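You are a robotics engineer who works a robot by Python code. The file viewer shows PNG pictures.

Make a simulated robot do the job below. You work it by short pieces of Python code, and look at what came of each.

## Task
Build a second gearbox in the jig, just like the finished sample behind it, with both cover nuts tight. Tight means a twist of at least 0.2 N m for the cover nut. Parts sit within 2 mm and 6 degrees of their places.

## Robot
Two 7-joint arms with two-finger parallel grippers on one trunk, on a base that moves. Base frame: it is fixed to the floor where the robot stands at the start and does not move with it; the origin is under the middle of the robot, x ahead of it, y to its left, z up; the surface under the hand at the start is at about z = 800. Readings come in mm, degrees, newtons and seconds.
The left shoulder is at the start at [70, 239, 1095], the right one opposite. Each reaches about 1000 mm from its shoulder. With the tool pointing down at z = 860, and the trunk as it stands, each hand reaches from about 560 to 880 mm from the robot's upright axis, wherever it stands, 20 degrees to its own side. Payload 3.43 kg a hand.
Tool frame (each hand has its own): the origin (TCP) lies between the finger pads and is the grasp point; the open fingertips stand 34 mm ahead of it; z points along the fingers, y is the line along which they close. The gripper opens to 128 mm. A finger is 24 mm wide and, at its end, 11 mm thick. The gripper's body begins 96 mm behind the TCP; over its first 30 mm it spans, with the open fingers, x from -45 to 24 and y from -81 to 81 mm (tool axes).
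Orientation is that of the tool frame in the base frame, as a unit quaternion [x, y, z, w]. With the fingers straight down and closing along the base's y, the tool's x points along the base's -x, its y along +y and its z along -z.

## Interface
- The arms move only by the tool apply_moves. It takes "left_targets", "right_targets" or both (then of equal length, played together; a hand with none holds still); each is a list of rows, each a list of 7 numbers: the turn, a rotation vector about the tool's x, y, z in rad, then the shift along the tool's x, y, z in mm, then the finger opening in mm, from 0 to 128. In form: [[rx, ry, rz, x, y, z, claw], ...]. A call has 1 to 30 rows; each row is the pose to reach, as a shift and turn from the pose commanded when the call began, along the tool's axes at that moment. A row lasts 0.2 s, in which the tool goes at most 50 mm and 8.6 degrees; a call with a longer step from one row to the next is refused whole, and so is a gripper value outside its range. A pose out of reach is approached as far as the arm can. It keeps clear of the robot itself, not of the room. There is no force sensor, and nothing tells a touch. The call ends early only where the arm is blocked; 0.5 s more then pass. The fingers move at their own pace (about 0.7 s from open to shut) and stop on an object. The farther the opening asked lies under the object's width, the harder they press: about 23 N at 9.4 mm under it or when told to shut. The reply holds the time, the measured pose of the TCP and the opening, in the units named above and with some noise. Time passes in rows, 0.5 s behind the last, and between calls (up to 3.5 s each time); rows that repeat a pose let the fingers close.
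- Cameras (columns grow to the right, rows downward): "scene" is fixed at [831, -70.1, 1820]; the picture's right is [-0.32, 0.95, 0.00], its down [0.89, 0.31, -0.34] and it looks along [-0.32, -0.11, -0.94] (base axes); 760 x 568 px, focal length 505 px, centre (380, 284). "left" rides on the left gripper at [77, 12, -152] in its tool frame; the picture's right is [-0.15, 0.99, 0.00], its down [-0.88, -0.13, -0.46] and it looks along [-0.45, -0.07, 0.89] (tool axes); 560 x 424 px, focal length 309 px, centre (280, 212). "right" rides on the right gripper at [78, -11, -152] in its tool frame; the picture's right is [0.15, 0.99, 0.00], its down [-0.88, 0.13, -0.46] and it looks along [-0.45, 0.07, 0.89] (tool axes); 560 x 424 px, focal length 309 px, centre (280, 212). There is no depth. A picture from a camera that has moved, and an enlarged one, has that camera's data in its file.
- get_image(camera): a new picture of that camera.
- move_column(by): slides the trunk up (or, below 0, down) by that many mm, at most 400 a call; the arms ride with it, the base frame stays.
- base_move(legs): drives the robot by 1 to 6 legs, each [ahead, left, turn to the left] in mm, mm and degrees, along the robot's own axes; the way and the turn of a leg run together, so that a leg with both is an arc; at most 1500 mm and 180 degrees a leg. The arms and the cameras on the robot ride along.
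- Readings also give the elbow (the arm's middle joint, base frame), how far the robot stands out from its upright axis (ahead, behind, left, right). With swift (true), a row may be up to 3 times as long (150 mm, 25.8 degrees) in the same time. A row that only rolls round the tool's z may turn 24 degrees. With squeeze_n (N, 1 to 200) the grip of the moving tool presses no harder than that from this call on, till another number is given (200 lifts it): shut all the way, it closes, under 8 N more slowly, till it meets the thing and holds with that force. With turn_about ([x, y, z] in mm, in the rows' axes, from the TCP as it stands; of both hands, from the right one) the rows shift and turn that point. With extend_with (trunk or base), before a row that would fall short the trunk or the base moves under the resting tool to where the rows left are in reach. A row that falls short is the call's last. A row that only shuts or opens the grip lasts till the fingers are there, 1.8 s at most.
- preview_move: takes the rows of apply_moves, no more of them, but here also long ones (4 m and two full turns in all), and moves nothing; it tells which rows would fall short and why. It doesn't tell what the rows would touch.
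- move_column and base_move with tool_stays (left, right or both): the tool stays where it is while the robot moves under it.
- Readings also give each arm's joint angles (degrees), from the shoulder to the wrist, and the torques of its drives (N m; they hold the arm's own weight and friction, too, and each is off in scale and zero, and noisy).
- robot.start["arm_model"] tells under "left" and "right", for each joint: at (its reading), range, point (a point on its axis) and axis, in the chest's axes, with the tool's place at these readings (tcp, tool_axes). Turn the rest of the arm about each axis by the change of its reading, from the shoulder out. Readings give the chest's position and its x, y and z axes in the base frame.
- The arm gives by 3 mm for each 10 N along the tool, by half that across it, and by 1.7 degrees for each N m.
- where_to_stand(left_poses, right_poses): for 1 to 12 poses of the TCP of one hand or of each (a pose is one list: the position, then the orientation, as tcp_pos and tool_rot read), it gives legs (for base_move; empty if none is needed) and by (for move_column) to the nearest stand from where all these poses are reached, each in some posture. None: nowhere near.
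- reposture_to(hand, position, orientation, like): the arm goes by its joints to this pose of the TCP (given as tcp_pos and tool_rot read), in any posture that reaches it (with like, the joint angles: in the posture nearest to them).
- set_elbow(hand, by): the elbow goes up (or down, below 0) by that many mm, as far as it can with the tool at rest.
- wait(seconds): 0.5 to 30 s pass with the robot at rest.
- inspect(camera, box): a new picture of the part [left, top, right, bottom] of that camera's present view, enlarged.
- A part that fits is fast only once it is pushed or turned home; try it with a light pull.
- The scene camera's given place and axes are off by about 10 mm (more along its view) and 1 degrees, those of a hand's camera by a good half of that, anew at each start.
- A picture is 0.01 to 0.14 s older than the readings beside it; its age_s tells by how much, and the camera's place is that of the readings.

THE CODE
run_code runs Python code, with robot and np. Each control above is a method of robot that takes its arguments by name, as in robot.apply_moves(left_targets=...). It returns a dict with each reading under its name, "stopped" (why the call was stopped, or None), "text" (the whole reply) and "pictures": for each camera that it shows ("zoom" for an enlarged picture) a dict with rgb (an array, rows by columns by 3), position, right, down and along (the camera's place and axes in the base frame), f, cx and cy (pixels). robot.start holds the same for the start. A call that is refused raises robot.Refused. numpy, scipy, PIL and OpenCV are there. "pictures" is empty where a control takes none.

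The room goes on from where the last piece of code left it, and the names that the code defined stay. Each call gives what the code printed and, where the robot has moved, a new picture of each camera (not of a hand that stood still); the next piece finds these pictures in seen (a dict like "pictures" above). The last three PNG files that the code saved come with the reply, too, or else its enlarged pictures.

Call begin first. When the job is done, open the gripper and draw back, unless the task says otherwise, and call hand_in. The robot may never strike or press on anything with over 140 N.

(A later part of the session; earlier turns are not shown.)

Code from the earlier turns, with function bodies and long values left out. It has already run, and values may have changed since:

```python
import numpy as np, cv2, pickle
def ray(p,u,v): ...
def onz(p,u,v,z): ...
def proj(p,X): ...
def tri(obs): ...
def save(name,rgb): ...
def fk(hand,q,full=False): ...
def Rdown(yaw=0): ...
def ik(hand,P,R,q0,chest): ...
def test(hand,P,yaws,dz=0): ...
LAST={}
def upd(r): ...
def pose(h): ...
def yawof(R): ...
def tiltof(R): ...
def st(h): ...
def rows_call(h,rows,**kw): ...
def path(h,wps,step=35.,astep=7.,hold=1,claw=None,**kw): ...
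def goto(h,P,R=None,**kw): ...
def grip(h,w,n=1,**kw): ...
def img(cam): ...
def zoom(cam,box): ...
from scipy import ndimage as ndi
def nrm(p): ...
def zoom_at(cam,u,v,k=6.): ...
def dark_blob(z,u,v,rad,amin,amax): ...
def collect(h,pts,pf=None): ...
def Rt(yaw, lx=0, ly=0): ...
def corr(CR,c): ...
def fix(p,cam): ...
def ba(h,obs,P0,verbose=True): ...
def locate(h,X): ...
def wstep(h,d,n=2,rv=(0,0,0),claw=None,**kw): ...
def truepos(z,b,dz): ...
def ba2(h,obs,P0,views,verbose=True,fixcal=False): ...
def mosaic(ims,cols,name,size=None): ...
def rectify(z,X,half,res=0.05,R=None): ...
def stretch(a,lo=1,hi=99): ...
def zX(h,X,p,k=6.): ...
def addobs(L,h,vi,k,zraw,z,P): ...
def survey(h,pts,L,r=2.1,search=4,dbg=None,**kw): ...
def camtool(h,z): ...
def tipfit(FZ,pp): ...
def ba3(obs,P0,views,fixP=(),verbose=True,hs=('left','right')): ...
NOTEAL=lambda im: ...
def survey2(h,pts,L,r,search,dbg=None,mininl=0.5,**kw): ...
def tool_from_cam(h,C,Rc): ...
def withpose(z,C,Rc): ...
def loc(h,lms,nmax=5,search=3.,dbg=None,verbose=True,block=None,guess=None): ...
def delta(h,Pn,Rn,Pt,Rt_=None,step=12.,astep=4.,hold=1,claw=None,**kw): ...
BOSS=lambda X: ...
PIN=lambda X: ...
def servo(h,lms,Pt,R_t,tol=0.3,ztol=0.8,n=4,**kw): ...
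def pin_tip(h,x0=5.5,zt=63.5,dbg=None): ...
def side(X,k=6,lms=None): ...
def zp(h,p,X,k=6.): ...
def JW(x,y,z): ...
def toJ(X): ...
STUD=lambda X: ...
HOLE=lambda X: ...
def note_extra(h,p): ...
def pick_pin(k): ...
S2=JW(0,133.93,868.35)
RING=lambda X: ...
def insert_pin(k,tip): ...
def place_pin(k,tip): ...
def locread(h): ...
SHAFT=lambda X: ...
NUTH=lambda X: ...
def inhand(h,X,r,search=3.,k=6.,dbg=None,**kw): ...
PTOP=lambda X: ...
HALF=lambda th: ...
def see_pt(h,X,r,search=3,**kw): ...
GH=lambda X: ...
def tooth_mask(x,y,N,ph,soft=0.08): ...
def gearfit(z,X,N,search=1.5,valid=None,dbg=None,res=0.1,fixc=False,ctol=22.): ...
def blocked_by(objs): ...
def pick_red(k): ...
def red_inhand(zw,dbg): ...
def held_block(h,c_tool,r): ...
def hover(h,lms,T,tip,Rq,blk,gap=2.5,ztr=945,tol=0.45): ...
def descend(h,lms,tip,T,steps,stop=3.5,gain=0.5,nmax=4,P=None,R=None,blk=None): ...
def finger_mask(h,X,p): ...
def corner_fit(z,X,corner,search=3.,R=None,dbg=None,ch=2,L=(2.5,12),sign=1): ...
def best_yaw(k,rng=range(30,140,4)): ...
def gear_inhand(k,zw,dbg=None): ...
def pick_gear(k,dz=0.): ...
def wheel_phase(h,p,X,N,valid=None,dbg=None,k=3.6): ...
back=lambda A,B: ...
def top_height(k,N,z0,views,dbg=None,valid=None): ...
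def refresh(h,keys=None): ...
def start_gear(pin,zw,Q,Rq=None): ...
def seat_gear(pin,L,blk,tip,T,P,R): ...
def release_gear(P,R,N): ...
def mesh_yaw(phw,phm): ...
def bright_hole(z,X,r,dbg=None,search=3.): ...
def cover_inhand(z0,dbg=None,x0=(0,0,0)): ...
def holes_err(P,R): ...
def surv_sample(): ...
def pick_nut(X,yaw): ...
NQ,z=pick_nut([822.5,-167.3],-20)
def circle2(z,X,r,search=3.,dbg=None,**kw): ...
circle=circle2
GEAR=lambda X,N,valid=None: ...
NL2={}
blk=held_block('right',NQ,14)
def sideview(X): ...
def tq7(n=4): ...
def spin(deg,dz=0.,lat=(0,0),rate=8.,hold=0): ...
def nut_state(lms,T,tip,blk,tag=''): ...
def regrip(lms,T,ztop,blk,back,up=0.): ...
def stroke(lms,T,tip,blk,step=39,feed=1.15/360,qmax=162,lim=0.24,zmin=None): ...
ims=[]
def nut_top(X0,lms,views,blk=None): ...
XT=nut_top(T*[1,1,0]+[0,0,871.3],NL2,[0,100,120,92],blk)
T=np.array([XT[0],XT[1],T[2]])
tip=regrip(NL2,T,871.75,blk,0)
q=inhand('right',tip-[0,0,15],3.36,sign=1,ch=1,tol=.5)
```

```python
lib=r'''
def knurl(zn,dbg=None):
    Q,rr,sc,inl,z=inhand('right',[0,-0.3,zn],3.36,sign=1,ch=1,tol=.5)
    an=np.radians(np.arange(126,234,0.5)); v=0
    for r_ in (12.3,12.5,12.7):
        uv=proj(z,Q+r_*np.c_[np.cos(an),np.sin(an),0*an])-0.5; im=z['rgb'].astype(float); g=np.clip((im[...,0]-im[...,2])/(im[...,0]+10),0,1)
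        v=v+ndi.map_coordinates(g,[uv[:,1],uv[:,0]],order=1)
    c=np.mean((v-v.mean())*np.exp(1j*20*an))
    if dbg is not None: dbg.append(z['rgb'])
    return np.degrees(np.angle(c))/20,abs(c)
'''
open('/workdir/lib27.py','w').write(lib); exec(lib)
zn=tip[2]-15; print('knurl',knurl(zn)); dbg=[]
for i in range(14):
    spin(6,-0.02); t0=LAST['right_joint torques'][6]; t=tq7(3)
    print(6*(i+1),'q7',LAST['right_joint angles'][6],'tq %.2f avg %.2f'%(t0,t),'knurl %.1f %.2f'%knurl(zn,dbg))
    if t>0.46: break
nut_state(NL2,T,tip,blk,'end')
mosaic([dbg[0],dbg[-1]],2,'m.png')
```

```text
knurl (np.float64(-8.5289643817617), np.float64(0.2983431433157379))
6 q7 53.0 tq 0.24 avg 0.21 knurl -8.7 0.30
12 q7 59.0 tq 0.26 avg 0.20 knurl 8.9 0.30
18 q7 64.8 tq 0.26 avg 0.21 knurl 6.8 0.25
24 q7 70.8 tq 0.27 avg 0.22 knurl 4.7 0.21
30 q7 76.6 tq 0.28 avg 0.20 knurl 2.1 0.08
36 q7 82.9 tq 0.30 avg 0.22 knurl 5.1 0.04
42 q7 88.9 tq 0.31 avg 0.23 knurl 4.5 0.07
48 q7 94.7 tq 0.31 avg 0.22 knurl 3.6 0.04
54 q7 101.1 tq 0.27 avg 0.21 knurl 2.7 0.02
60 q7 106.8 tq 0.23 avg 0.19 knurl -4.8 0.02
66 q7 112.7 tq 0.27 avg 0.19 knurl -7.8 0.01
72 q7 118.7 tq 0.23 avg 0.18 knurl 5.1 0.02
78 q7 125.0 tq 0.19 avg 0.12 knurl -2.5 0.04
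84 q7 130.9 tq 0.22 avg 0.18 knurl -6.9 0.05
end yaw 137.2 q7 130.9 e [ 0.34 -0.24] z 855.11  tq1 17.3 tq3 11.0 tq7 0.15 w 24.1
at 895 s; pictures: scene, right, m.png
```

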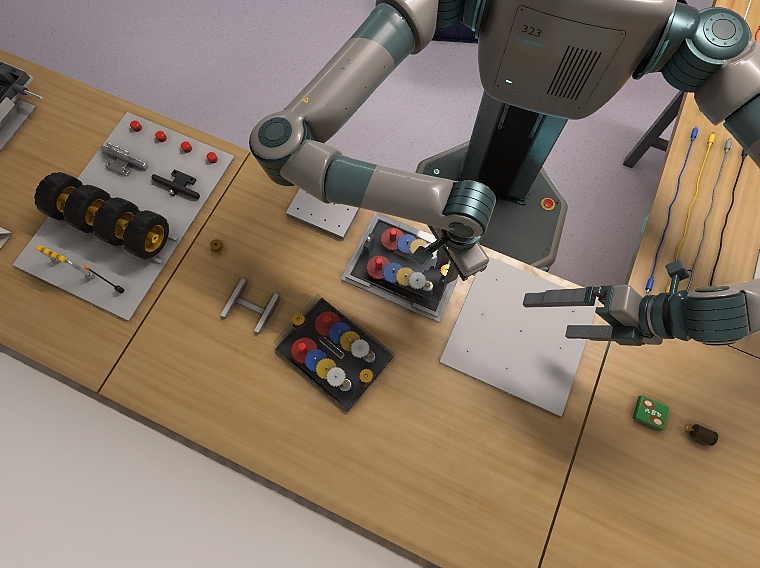

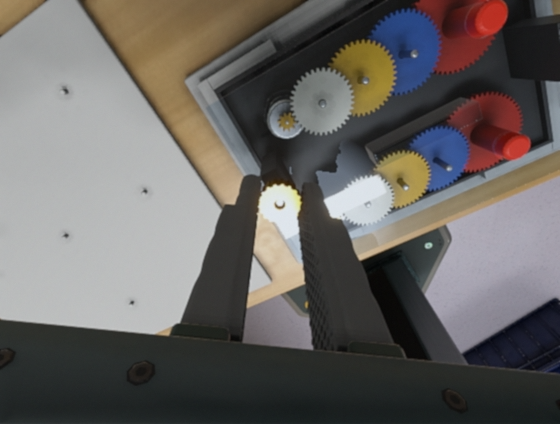

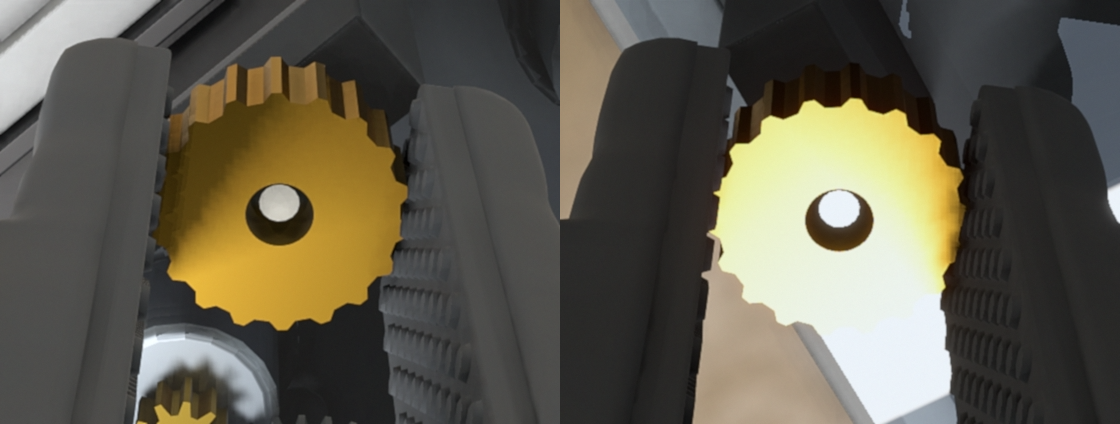

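```python
lib=r'''
def knurl(zn,dbg=None,half=54):
    Q,rr,sc,inl,z=inhand('right',[0,-0.3,zn],3.36,sign=1,ch=1,tol=.5)
    an=np.radians(np.arange(180-half,180+half,0.5)); rs=np.arange(11.4,13.8,0.04); im=ndi.gaussian_filter(z['rgb'].astype(float),(0.8,0.8,0))
    uv=proj(z,Q+rs[None,:,None]*np.c_[np.cos(an),np.sin(an),0*an][:,None,:])-0.5
    V=np.stack([ndi.map_coordinates(im[...,c],[uv[...,1],uv[...,0]],order=1) for c in range(3)],-1)
    D=np.linalg.norm(V-V[:,:3].mean(1,keepdims=True),axis=2); thr=0.5*D[:,-4:].mean(1,keepdims=True); r=rs[(D>np.maximum(thr,6)).argmax(1)]
    c=np.mean((np.clip(r,12,13.2)-np.clip(r,12,13.2).mean())*np.exp(1j*20*an))
    if dbg is not None: dbg.append(z['rgb'])
    return np.degrees(np.angle(c))/20,abs(c),Q
'''
open('/workdir/lib28.py','w').write(lib); exec(lib)
spin(0,1.5); grip('right',37,1)
XT=nut_top(T*[1,1,0]+[0,0,871.0],NL2,[0,150,138],blk)
tip=regrip(NL2,T,XT[2],blk,0); zn=tip[2]-15
nut_state(NL2,T,tip,blk,'start'); print('rest tq',tq7(4))
dbg=[]; k0=knurl(zn,dbg); print(k0)
for i in range(6):
    spin(5); t0=LAST['right_joint torques'][6]; k=knurl(zn,dbg)
    print(5*(i+1),'q7',LAST['right_joint angles'][6],'tq %.2f'%t0,'knurl %.1f %.2f'%k[:2],k[2],LAST['right_gripper_width'])
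mosaic([dbg[0],dbg[-1]],2,'m.png')
```

```text
loc right P [433.3 -72.5 894.6] yaw 137.12 lean [0.08 0.04] d [-0.67 -0.14  0.24] maxres 0.10 A1,MB!,WB,B1,WA!
[-0.02  0.07  0.  ] 3.3450883725014657 0.9916666666666667
  loc right P [434.43 -72.39 893.65] yaw -72.90 lean [ 0.23 -0.12] d [-1.08 -0.38 -0.66] maxres 0.07 B1,MB,WB
[ 0.02 -0.23  0.  ] 3.3566584463351226 1.0
  loc right P [432.56 -71.77 894.41] yaw 65.08 lean [0.16 0.28] d [-0.63  0.1   0.06] maxres 0.18 B1,MA,MB,WA,WB
[-0.04  0.03  0.  ] 3.364307084575544 1.0
nut top [433.55 -71.6  871.23] [-0.02 -0.06  0.23] [0.11 0.07 0.06]
before grip: err [ 0.06 -0.41 -0.45] nut in tool [-0.31 -0.08 22.75] 3.37 1.00 lean [-0.27 -0.38]
start yaw 65.0 q7 -156.8 e [-0.12 -0.17] z 856.23  tq1 18.4 tq3 12.2 tq7 0.05 w 24.0
rest tq 0.08
(np.float64(5.564143007009168), np.float64(0.12959609111430978), array([-0.05, -0.31, 22.97]))
5 q7 -152.1 tq 0.27 knurl 2.1 0.13 [ 0.33 -0.34 22.97] 24.0
10 q7 -147.3 tq 0.25 knurl -2.1 0.13 [ 0.81 -0.33 22.97] 24.0
15 q7 -142.0 tq 0.22 knurl -6.4 0.13 [-0.22 -0.31 22.97] 24.0
20 q7 -136.9 tq 0.23 knurl 7.1 0.12 [-0.08 -0.34 22.97] 24.1
25 q7 -132.2 tq 0.25 knurl 3.3 0.14 [ 0.27 -0.33 22.97] 24.0
30 q7 -127.4 tq 0.23 knurl -0.9 0.13 [ 0.49 -0.33 22.97] 24.0
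at 910 s; pictures: scene, right, m.png
```

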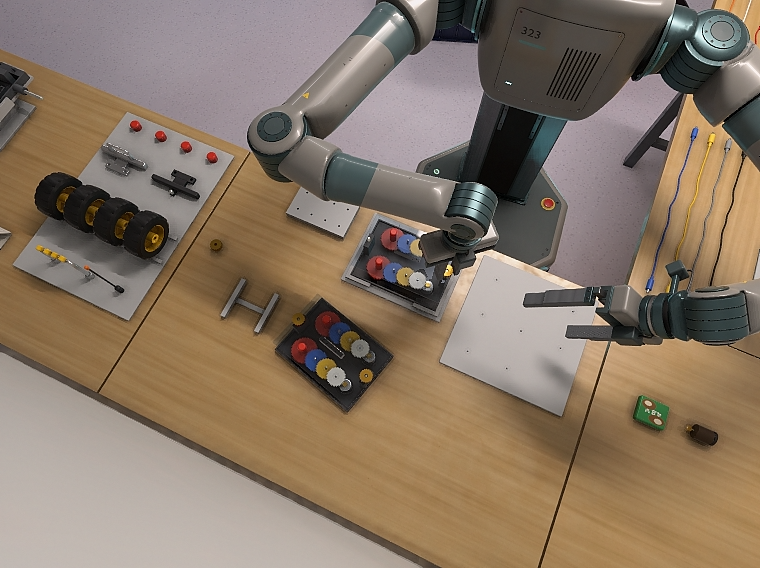

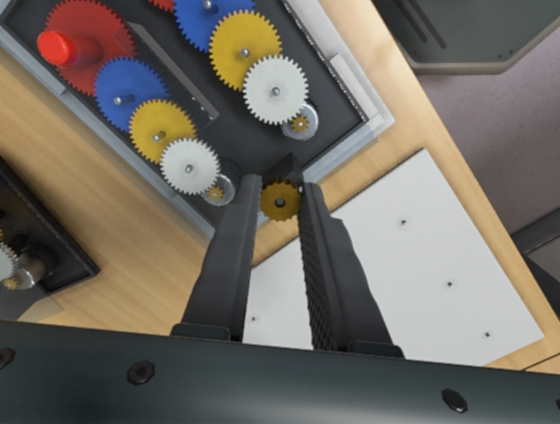

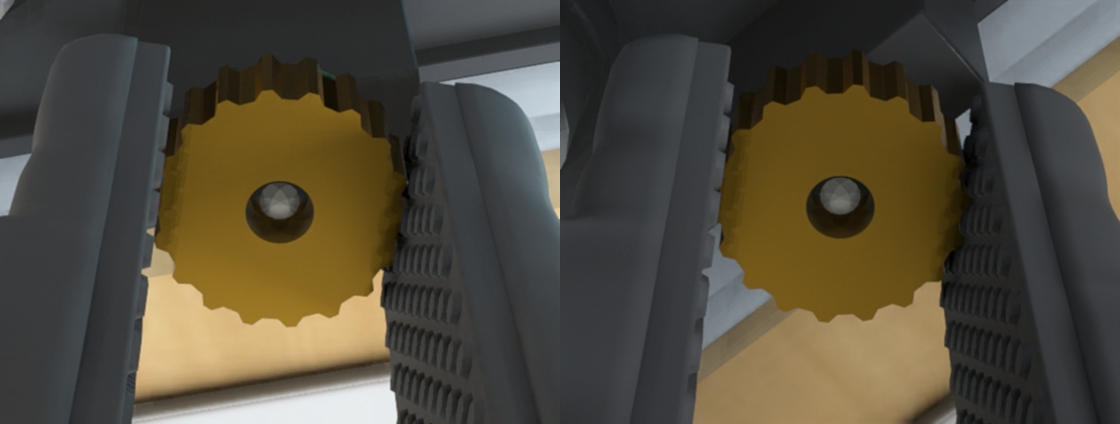

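```python
grip('right',37,1)
cw=[];ccw=[]
for i in range(8): spin(5); cw.append(LAST['right_joint torques'][6])
w1=tq7(5)
for i in range(8): spin(-5); ccw.append(LAST['right_joint torques'][6])
w2=tq7(5)
print(cw,np.mean(cw),w1); print(ccw,np.mean(ccw),w2)
def nut_abs(lms,blk,ztop):
    P,R,p=loc('right',lms,nmax=4,block=blk,verbose=False); k=knurl(P[2]-ztop)
    return (yawof(R)-k[0])%18,k[1],yawof(R)
for i in range(4):
    print(nut_abs(NL2,blk,XT[2])); spin(-7)
```

```text
[0.1, 0.12, 0.09, 0.11, 0.14, 0.11, 0.11, 0.12] 0.1125 0.08399999999999999
[0.09, 0.06, 0.06, 0.05, 0.11, 0.07, 0.11, 0.06] 0.07625 0.092
(np.float64(0.6154305776092812), np.float64(0.12200927314877284), np.float64(35.105731785031686))
(np.float64(1.210053089658544), np.float64(0.1328510432865012), np.float64(41.83911550208682))
(np.float64(1.6897457305451198), np.float64(0.1241129790600041), np.float64(49.110461507957886))
(np.float64(2.495886756144408), np.float64(0.11989656165928769), np.float64(56.102068045860314))
at 929 s; pictures: scene, right, 4250_zoom.png, 4251_zoom.png, 4253_zoom.png
```

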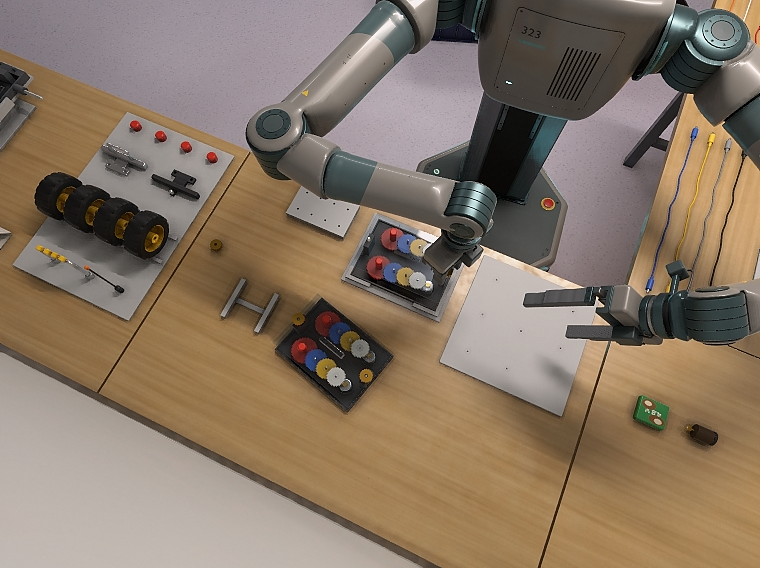

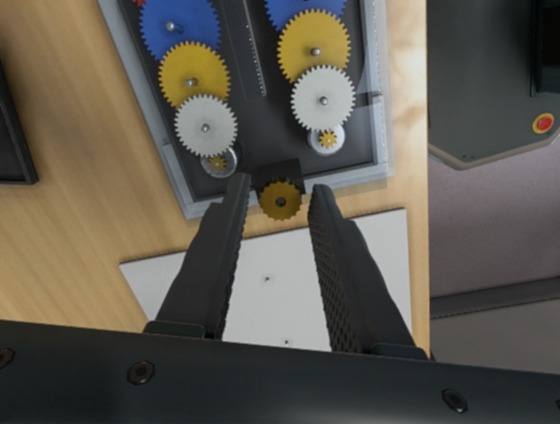

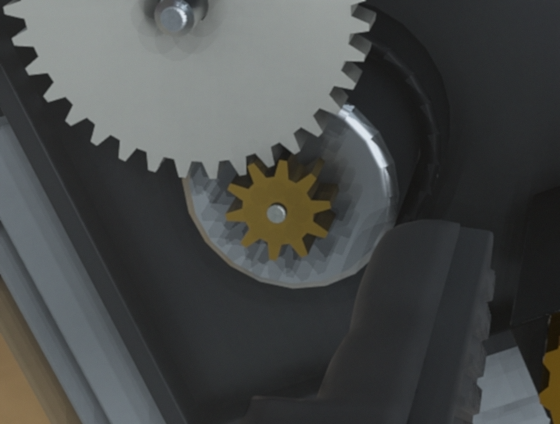

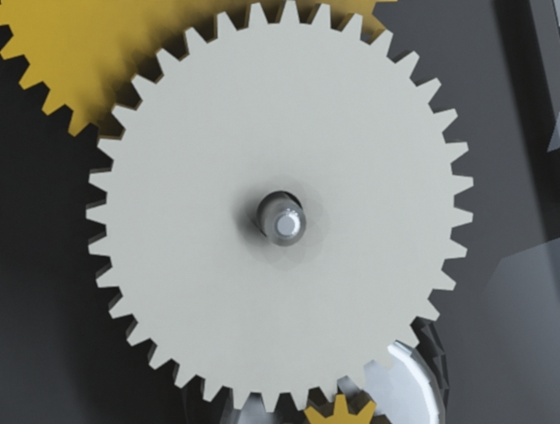

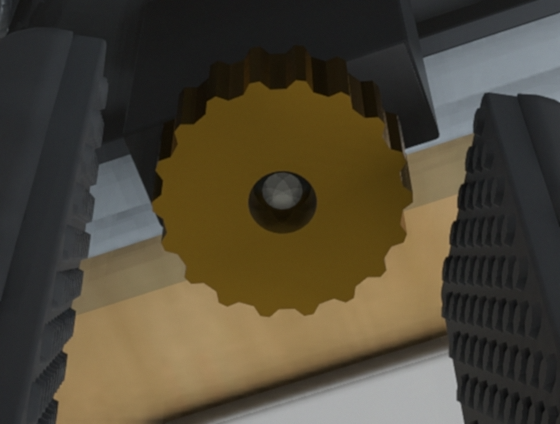

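```python
src=open('/workdir/lib28.py').read().replace('1j*20*an','1j*18*an').replace('np.angle(c))/20','np.angle(c))/18').replace('half=54','half=60'); open('/workdir/lib28.py','w').write(src); exec(src)
def nut_abs(lms,blk,ztop):
    P,R,p=loc('right',lms,nmax=4,block=blk,verbose=False); k=knurl(P[2]-ztop)
    return round((yawof(R)-k[0])%20,2),round(k[1],2),round(yawof(R),1)
print(nut_abs(NL2,blk,XT[2]))
for i in range(3):
    q0=LAST['right_joint angles'][6]; spin(23,rate=23.5); a=(LAST['right_joint angles'][6]-q0,LAST['right_joint torques'][6]); upd(robot.wait(seconds=0.5))
    print('free',a,LAST['right_joint angles'][6]-q0,LAST['right_joint torques'][6],nut_abs(NL2,blk,XT[2]))
tip=regrip(NL2,T,XT[2],blk,69); print(nut_abs(NL2,blk,XT[2]))
for i in range(3):
    q0=LAST['right_joint angles'][6]; spin(23,rate=23.5); a=(LAST['right_joint angles'][6]-q0,LAST['right_joint torques'][6]); upd(robot.wait(seconds=0.5))
    print('grip',a,LAST['right_joint angles'][6]-q0,LAST['right_joint torques'][6],nut_abs(NL2,blk,XT[2]),LAST['right_gripper_width'])
```

```text
(np.float64(16.54), np.float64(0.24), np.float64(63.0))
free (22.700000000000017, 0.12) 22.600000000000023 0.02 (np.float64(16.49), np.float64(0.24), np.float64(40.3))
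free (23.599999999999994, 0.11) 23.599999999999994 0.04 (np.float64(16.61), np.float64(0.23), np.float64(17.0))
free (22.69999999999999, 0.14) 22.599999999999994 0.05 (np.float64(16.55), np.float64(0.25), np.float64(-5.7))
before grip: err [-0.07  0.38 -0.32] nut in tool [ 0.35 -0.52 22.88] 3.36 1.00 lean [-0.05 -0.25]
(np.float64(16.52), np.float64(0.24), np.float64(62.9))
grip (22.599999999999994, 0.21) 22.799999999999983 0.16 (np.float64(16.02), np.float64(0.24), np.float64(40.1)) 24.1
grip (22.700000000000017, 0.23) 22.80000000000001 0.19 (np.float64(15.54), np.float64(0.24), np.float64(17.1)) 23.8
grip (23.099999999999994, 0.21) 23.099999999999994 0.14 (np.float64(15.09), np.float64(0.25), np.float64(-5.9)) 23.7
at 941 s; pictures: scene, right, 4347_zoom.png, 4348_zoom.png, 4350_zoom.png
```

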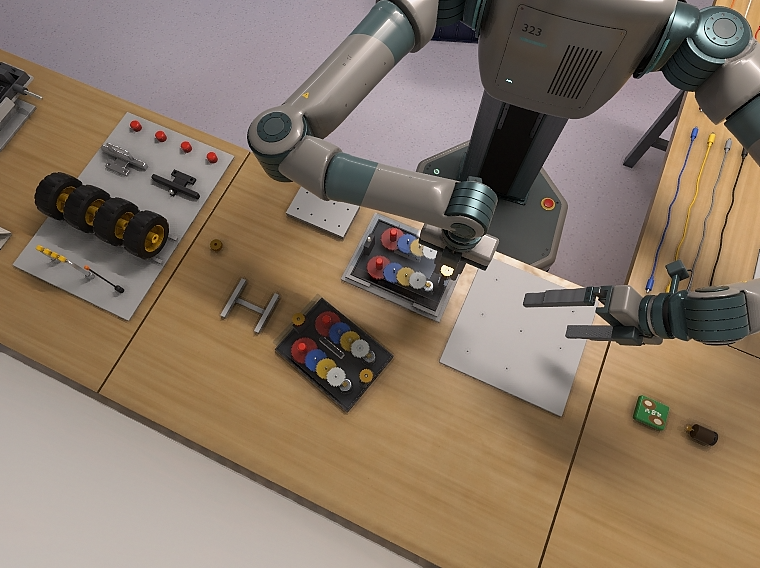

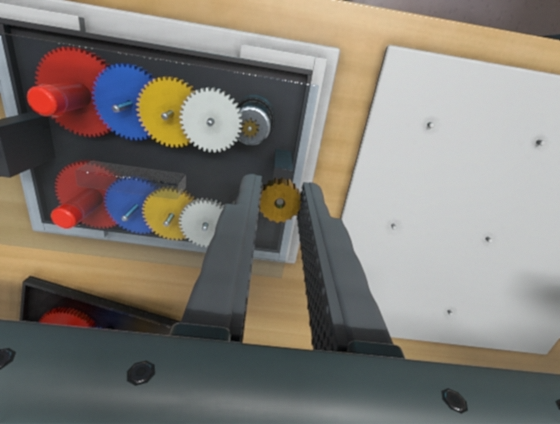

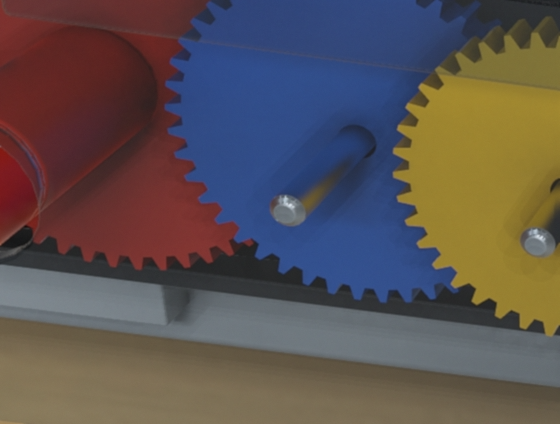

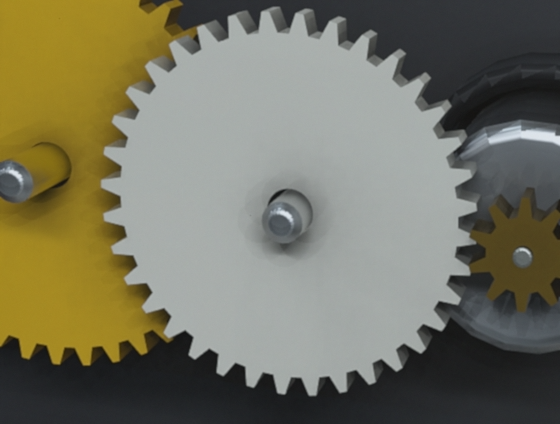

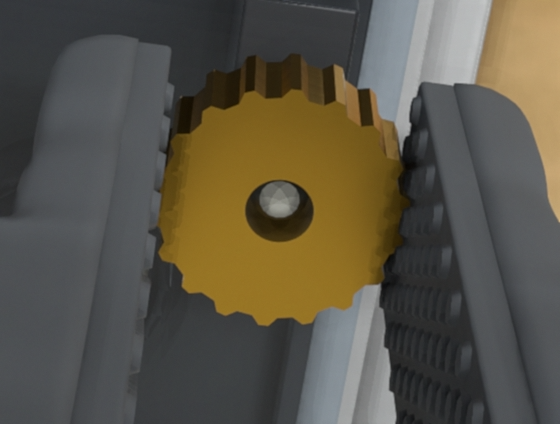

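```python
import inspect as _i, glob, os
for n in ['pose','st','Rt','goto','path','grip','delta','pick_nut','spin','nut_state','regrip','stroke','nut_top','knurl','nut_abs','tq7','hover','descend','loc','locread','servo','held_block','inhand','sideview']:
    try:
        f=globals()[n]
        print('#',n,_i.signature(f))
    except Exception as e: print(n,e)
fs=sorted(glob.glob('/workdir/lib*.py'),key=lambda s:int(''.join(c for c in os.path.basename(s) if c.isdigit()) or 0))
for f in fs[-9:]:
    print('=====',f); print(open(f).read())
```

```text
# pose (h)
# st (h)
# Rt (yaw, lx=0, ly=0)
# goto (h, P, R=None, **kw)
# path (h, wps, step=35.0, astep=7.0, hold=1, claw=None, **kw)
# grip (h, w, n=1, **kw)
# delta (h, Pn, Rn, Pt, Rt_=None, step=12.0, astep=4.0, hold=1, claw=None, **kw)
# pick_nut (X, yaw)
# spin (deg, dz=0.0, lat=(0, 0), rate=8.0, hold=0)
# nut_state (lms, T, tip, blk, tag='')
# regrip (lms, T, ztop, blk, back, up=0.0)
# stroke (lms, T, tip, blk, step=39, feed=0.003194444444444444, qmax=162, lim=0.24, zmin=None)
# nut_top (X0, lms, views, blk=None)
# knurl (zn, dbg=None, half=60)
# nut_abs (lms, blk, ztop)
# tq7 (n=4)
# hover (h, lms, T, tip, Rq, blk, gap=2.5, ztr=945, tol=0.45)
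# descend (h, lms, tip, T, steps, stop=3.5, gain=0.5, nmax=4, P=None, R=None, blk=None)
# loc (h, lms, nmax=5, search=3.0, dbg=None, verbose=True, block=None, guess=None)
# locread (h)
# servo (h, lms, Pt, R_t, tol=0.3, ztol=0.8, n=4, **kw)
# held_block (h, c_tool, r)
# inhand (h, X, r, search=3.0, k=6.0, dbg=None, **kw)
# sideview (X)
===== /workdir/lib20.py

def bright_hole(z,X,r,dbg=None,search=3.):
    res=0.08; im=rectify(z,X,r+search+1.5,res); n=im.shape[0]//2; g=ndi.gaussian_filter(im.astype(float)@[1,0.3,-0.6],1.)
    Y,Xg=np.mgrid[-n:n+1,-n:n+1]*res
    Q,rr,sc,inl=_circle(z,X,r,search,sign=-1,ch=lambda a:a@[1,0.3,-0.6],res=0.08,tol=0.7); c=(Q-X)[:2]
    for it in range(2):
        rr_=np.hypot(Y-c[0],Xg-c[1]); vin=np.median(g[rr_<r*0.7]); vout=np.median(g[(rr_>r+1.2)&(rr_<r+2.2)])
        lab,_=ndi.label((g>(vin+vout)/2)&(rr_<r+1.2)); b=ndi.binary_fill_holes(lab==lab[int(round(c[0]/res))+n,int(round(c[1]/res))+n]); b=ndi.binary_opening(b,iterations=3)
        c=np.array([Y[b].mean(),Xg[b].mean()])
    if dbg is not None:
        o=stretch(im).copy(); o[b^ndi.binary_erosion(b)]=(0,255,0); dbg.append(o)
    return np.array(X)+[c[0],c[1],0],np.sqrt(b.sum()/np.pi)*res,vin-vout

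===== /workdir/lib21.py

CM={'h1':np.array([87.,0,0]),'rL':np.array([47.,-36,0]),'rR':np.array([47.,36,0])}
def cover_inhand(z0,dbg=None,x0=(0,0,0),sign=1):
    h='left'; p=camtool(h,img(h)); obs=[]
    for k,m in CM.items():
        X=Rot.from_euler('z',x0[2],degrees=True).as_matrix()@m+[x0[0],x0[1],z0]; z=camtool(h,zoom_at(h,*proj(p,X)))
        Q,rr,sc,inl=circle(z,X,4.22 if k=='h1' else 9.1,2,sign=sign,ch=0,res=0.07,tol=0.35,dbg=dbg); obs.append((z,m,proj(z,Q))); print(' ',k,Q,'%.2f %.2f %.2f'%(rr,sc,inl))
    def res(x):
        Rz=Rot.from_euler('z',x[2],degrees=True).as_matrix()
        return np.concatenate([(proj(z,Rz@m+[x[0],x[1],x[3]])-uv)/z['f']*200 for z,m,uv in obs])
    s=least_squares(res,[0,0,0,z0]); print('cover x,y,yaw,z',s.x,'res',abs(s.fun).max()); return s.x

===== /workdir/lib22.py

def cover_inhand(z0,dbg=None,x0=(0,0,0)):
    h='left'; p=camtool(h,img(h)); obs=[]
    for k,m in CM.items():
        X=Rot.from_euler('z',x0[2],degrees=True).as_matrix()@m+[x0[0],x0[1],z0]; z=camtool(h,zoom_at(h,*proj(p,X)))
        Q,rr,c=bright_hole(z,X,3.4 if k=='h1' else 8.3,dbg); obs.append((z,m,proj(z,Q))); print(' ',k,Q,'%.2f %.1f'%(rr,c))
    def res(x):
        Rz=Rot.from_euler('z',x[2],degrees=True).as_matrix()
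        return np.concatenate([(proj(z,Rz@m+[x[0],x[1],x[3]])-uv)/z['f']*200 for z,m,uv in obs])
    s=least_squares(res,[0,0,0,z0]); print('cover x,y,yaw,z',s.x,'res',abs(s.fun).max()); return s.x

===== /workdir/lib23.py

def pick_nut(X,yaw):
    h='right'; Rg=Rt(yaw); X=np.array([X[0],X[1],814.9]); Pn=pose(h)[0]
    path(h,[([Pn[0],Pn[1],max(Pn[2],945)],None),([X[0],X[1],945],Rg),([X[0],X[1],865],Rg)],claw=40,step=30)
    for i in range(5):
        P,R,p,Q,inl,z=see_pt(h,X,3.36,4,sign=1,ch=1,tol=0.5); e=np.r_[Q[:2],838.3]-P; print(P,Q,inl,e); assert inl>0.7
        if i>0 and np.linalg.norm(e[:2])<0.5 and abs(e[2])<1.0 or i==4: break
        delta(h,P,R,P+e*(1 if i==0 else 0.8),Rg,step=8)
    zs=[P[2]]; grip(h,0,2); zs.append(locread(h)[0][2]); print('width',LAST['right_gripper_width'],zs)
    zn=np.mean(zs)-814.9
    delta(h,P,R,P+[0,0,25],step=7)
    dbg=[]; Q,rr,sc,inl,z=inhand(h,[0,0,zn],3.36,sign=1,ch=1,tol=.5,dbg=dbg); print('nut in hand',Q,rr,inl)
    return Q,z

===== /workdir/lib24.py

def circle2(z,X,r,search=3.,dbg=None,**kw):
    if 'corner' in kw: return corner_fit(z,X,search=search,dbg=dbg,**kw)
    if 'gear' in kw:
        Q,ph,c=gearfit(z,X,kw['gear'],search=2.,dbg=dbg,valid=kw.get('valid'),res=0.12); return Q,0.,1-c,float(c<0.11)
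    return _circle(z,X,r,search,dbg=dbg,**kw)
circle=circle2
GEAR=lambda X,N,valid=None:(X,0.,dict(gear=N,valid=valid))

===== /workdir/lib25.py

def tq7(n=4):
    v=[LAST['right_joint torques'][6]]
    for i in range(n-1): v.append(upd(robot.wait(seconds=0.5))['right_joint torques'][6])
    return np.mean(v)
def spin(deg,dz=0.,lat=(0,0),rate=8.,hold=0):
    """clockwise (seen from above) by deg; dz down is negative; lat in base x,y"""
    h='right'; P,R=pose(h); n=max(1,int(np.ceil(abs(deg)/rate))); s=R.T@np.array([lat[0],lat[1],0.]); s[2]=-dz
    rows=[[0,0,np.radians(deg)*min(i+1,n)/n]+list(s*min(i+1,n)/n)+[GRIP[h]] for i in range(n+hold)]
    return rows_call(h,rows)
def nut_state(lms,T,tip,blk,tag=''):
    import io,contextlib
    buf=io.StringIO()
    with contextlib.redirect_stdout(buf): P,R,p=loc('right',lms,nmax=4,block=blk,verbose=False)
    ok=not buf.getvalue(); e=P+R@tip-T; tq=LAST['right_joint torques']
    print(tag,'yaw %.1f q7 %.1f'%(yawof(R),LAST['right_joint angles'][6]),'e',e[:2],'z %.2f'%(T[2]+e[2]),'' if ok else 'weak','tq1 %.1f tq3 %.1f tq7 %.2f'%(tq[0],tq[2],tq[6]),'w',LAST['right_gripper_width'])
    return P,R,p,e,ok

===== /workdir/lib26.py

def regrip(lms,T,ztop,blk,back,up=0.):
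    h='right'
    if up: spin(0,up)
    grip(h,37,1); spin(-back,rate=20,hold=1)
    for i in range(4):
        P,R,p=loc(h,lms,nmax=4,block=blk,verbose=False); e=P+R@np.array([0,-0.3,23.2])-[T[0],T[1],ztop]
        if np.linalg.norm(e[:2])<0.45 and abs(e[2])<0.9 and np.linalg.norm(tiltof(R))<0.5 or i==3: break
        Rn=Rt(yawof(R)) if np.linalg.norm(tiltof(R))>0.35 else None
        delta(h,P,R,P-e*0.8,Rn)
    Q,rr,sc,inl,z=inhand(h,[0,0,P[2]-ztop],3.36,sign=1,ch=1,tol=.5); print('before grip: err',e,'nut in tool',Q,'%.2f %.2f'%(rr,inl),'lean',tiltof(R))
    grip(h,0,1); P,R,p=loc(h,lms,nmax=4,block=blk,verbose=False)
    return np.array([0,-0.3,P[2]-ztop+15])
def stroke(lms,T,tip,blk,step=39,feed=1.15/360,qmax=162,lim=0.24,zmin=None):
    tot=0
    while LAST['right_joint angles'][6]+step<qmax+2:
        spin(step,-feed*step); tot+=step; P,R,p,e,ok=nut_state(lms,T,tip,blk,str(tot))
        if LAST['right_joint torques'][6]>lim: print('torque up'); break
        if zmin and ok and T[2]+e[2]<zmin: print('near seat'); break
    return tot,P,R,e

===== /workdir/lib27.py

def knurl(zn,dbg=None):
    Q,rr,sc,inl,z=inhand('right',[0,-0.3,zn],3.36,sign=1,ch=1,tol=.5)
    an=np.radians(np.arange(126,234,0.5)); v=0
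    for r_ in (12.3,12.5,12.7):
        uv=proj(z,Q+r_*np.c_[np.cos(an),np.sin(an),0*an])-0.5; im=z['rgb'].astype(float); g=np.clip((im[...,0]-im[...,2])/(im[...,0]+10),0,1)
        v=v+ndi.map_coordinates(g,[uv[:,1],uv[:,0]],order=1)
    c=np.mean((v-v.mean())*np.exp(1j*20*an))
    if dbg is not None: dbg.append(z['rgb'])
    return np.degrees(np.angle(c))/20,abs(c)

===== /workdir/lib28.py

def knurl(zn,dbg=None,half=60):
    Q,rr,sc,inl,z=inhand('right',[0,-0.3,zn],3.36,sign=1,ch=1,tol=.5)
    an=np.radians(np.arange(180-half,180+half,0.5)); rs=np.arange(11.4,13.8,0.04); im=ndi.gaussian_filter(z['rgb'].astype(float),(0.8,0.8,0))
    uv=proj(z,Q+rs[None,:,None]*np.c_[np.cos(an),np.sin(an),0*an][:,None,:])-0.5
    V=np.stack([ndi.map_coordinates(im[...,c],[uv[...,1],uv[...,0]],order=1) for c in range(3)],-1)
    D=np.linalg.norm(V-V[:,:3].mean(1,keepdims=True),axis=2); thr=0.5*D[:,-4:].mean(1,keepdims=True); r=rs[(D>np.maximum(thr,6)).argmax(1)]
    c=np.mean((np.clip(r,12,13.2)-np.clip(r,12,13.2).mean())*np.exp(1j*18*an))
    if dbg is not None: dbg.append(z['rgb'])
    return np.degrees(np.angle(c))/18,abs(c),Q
at 941 s; pictures: none, as the robot has not moved
```

```python
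for f in fs[:20]:
    s=open(f).read()
    import re
    for n in ['rows_call','upd','grip','hover','descend','delta','path','sideview','nut_abs','nut_top','held_block','loc']:
        m=re.search(r'^def '+n+r'\(.*?(?=^def |^\S|\Z)',s,re.S|re.M) if False else re.search(r'^def '+n+r'\(.*\n(?:[ \t].*\n|\n)*',s,re.M)
        if m: print('##',os.path.basename(f)); print(m.group(0))
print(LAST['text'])
from PIL import Image
Image.fromarray(img('right')['rgb']).save('a.png'); Image.fromarray(img('scene')['rgb']).save('b.png')
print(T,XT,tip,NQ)
```

```text
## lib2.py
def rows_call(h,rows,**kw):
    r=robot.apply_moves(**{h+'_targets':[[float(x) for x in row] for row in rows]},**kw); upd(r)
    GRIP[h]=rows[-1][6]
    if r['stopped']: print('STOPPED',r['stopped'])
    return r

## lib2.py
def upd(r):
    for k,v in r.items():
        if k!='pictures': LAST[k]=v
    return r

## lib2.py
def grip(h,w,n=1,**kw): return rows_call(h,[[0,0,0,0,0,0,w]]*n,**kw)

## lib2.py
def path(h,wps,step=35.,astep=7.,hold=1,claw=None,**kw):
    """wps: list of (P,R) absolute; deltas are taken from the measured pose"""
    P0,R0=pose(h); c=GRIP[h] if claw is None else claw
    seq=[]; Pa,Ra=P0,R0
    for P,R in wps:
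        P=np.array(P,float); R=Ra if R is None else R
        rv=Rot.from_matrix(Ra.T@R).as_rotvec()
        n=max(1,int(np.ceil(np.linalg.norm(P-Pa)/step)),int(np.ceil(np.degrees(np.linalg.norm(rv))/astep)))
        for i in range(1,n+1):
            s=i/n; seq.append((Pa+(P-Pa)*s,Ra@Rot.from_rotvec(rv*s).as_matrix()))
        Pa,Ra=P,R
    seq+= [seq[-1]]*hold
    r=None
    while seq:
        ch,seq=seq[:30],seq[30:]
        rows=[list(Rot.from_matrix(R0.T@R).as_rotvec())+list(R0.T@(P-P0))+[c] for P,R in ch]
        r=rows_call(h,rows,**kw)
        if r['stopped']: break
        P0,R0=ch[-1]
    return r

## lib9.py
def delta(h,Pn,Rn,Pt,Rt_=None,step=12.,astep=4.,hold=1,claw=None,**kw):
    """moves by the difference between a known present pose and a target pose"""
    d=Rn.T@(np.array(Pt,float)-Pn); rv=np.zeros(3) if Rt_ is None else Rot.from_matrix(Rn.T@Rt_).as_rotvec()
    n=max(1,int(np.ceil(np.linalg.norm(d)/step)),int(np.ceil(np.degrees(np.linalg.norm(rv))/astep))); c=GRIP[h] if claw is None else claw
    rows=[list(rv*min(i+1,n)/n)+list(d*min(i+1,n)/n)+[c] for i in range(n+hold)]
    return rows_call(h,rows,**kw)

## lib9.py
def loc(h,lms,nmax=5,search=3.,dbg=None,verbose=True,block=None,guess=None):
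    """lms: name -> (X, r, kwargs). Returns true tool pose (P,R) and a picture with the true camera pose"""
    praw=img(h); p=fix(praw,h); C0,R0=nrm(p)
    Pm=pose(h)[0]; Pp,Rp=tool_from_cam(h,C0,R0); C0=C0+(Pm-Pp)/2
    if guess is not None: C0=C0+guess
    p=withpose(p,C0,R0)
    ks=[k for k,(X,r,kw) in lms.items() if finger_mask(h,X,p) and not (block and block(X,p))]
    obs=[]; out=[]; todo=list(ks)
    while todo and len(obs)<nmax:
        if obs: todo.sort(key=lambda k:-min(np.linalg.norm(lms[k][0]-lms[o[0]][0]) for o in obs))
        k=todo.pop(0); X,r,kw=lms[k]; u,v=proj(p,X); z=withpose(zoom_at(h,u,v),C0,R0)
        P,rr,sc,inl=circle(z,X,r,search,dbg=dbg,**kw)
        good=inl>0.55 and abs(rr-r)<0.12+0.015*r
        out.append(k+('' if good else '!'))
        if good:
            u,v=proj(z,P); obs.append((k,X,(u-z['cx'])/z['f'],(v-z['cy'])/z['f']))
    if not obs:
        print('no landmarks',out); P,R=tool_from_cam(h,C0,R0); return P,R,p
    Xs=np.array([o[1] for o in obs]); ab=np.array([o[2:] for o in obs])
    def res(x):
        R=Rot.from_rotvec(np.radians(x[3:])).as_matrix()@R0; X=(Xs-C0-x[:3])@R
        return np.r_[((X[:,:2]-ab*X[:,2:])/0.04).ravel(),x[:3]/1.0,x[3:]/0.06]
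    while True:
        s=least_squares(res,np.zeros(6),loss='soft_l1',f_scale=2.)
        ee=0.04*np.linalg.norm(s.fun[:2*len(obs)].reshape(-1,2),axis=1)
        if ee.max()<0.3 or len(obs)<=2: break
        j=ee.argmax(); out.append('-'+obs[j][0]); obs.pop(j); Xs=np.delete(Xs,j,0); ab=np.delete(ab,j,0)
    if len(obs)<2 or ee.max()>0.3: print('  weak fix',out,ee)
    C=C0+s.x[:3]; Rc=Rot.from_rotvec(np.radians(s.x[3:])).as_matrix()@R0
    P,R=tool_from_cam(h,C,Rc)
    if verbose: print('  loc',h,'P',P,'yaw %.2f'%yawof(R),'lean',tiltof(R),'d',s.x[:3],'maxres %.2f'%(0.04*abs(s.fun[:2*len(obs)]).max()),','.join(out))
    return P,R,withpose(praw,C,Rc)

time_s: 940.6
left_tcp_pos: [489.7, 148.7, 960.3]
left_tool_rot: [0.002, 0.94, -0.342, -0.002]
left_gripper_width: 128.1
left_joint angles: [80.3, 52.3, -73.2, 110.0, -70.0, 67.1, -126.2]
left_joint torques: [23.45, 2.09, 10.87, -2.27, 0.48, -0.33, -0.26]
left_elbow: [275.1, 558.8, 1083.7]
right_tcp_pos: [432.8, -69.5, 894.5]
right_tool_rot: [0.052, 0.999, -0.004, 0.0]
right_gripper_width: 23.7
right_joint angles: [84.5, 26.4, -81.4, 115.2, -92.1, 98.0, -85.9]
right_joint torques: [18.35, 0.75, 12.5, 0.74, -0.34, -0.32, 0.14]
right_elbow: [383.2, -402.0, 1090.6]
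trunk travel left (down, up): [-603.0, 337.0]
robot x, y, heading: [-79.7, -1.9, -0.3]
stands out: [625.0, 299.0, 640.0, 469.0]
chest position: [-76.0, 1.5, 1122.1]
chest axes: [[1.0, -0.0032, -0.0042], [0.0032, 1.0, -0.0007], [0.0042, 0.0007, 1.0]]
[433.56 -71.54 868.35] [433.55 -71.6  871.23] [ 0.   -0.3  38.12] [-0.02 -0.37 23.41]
at 941 s; pictures: a.png, b.png
```

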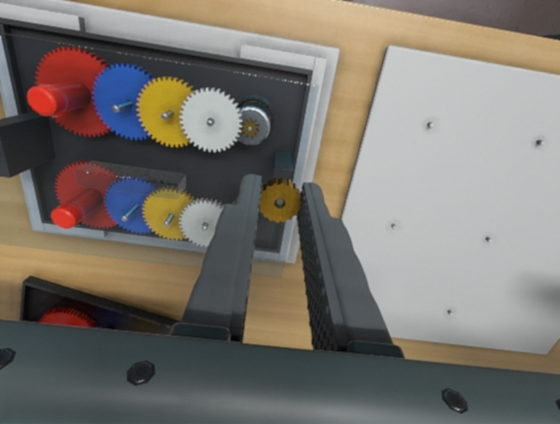

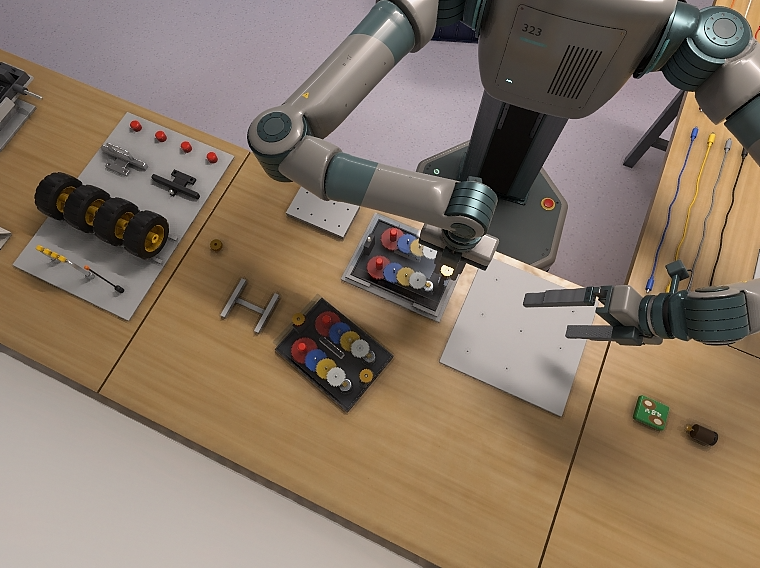

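```python
print('abs0',nut_abs(NL2,blk,871.23))
for k in range(4):
    spin(8,-0.3,rate=0.5); a=[LAST['right_joint torques'][6]]
    for i in range(3): a.append(upd(robot.wait(seconds=0.5))['right_joint torques'][6])
    print(k,a,LAST['right_joint angles'][6],LAST['right_gripper_width'],LAST['right_joint torques'])
    print('abs',nut_abs(NL2,blk,871.23))
```

```text
abs0 (np.float64(15.06), np.float64(0.25), np.float64(-5.9))
0 [0.26, 0.21, 0.19, 0.14] -78.1 23.7 [17.2, 0.14, 11.18, 1.01, -0.08, -0.6, 0.14]
abs (np.float64(13.69), np.float64(0.25), np.float64(-13.8))
1 [0.32, 0.21, 0.15, 0.17] -69.8 23.7 [16.9, -1.76, 11.6, 1.12, 0.24, -1.4, 0.17]
abs (np.float64(11.1), np.float64(0.26), np.float64(-22.0))
2 [0.23, 0.22, 0.22, 0.17] -62.1 23.8 [17.21, 0.33, 11.14, 0.96, -0.11, -0.51, 0.17]
abs (np.float64(8.93), np.float64(0.25), np.float64(-29.7))
3 [0.26, 0.24, 0.17, 0.17] -53.7 24.1 [17.32, 0.84, 10.93, 0.89, -0.12, -0.24, 0.17]
abs (np.float64(6.77), np.float64(0.24), np.float64(-38.0))
at 961 s; pictures: scene, right, 4401_zoom.png, 4402_zoom.png, 4404_zoom.png
```

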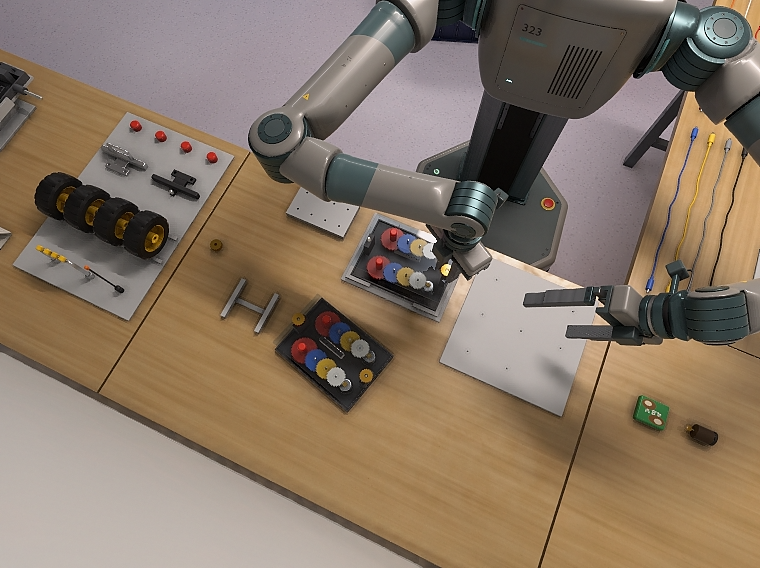

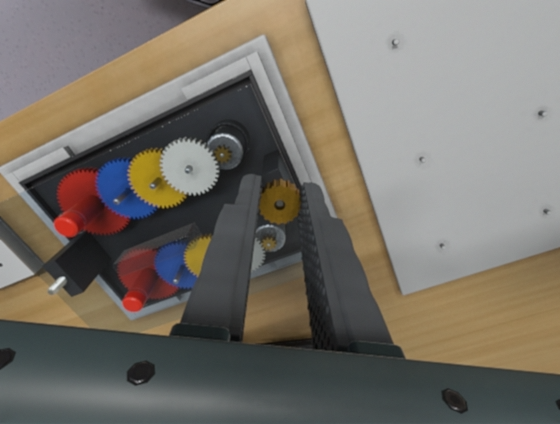

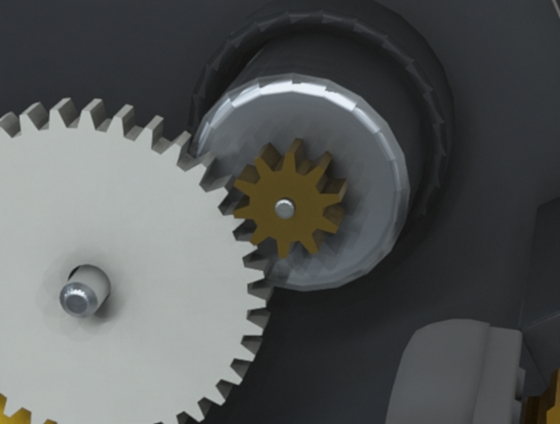

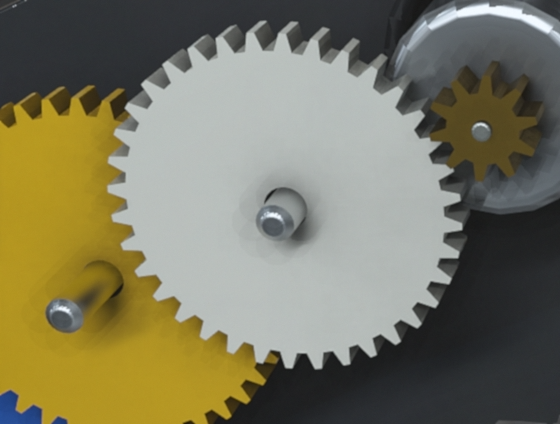

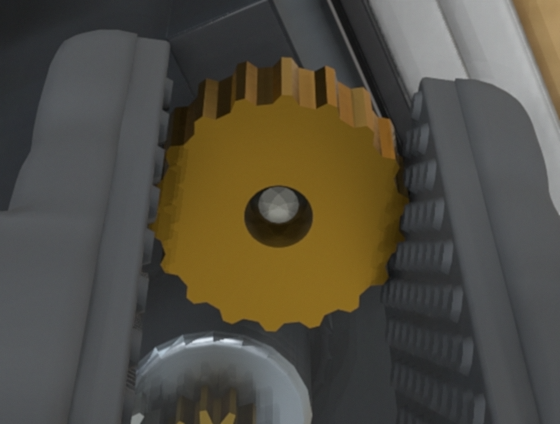

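```python
rows_call('right',[[0,0,0,0,0,0,0]],squeeze_n=200)
for k in range(6):
    spin(15,0,rate=0.5); a=[LAST['right_joint torques'][6]]
    print(k,a,LAST['right_joint angles'][6],LAST['right_gripper_width'],'abs',[float(x) for x in nut_abs(NL2,blk,871.23)])
nut_state(NL2,T,tip,blk);
```

```text
0 [0.21] -39.1 24.1 abs [3.6, 0.24, -52.5]
1 [0.19] -24.0 23.7 abs [1.57, 0.24, -67.6]
2 [0.29] -9.1 23.5 abs [18.27, 0.24, -82.5]
no landmarks []
3 [0.27] 5.8 24.2 abs [14.2, 0.23, -97.8]
no landmarks []
4 [0.21] 20.9 24.0 abs [11.87, 0.23, -112.9]
5 [0.27] 36.0 23.9 abs [10.03, 0.25, -127.9]
 yaw -127.9 q7 36.0 e [0.72 0.8 ] z 854.58  tq1 18.0 tq3 11.8 tq7 0.27 w 23.9
at 999 s; pictures: scene, right, 4442_zoom.png, 4444_zoom.png, 4445_zoom.png
```

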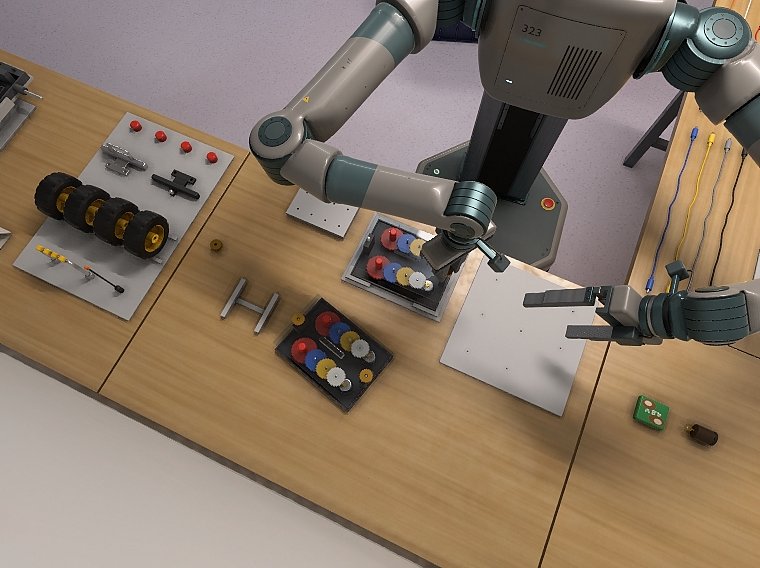

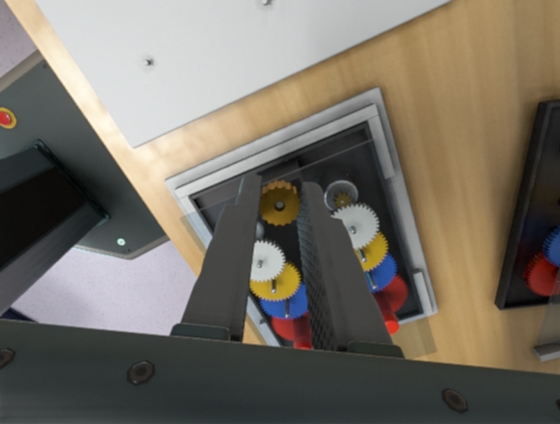

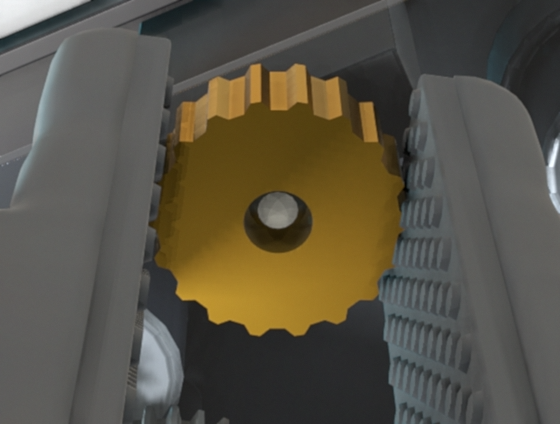

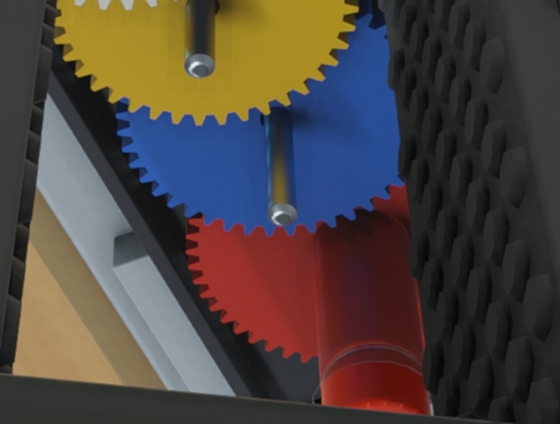

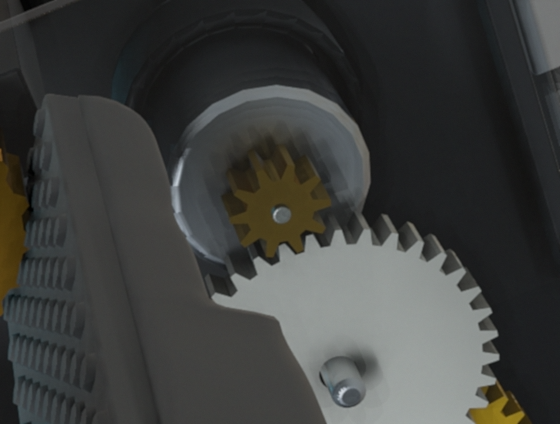

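```python
h='right'
grip(h,37,1); spin(-150,rate=20,hold=1)
P,R,p=loc(h,NL2,nmax=4,block=blk)
print('abs',nut_abs(NL2,blk,871.23))
delta(h,P,R,[XT[0],XT[1],871.23+34+3.0],Rt(yawof(R)),step=6)
grip(h,15,1)
for i in range(4):
    P,R,p=loc(h,NL2,nmax=4,block=blk); e=P+R@np.array([0,-0.3,37.])-XT; print(e,tiltof(R))
    if np.linalg.norm(e[:2])<0.45 and abs(e[2])<0.8: break
    delta(h,P,R,P-0.8*e)
print('zero',tq7(4),LAST['right_gripper_width'],LAST['right_joint torques'])
z=sideview(XT); 
Image.fromarray(z['rgb'] if isinstance(z,dict) else z).save('a.png')
```

```text
loc right P [434.01 -69.85 893.36] yaw 22.06 lean [ 0.2  -0.34] d [0.01 0.67 0.64] maxres 0.16 A1,WB,MA,B1
abs (np.float64(10.07), np.float64(0.24), np.float64(22.1))
  loc right P [433.38 -71.3  907.58] yaw 22.03 lean [-0.05 -0.09] d [-0.21  0.06 -0.48] maxres 0.09 A1,MB,B1,MA
[-0.09 -0.03 -0.65] [-0.05 -0.09]
zero 0.08 14.7 [18.02, 1.0, 11.85, 0.47, -0.1, 0.08, 0.09]
at 1005 s; pictures: scene, right, a.png
```

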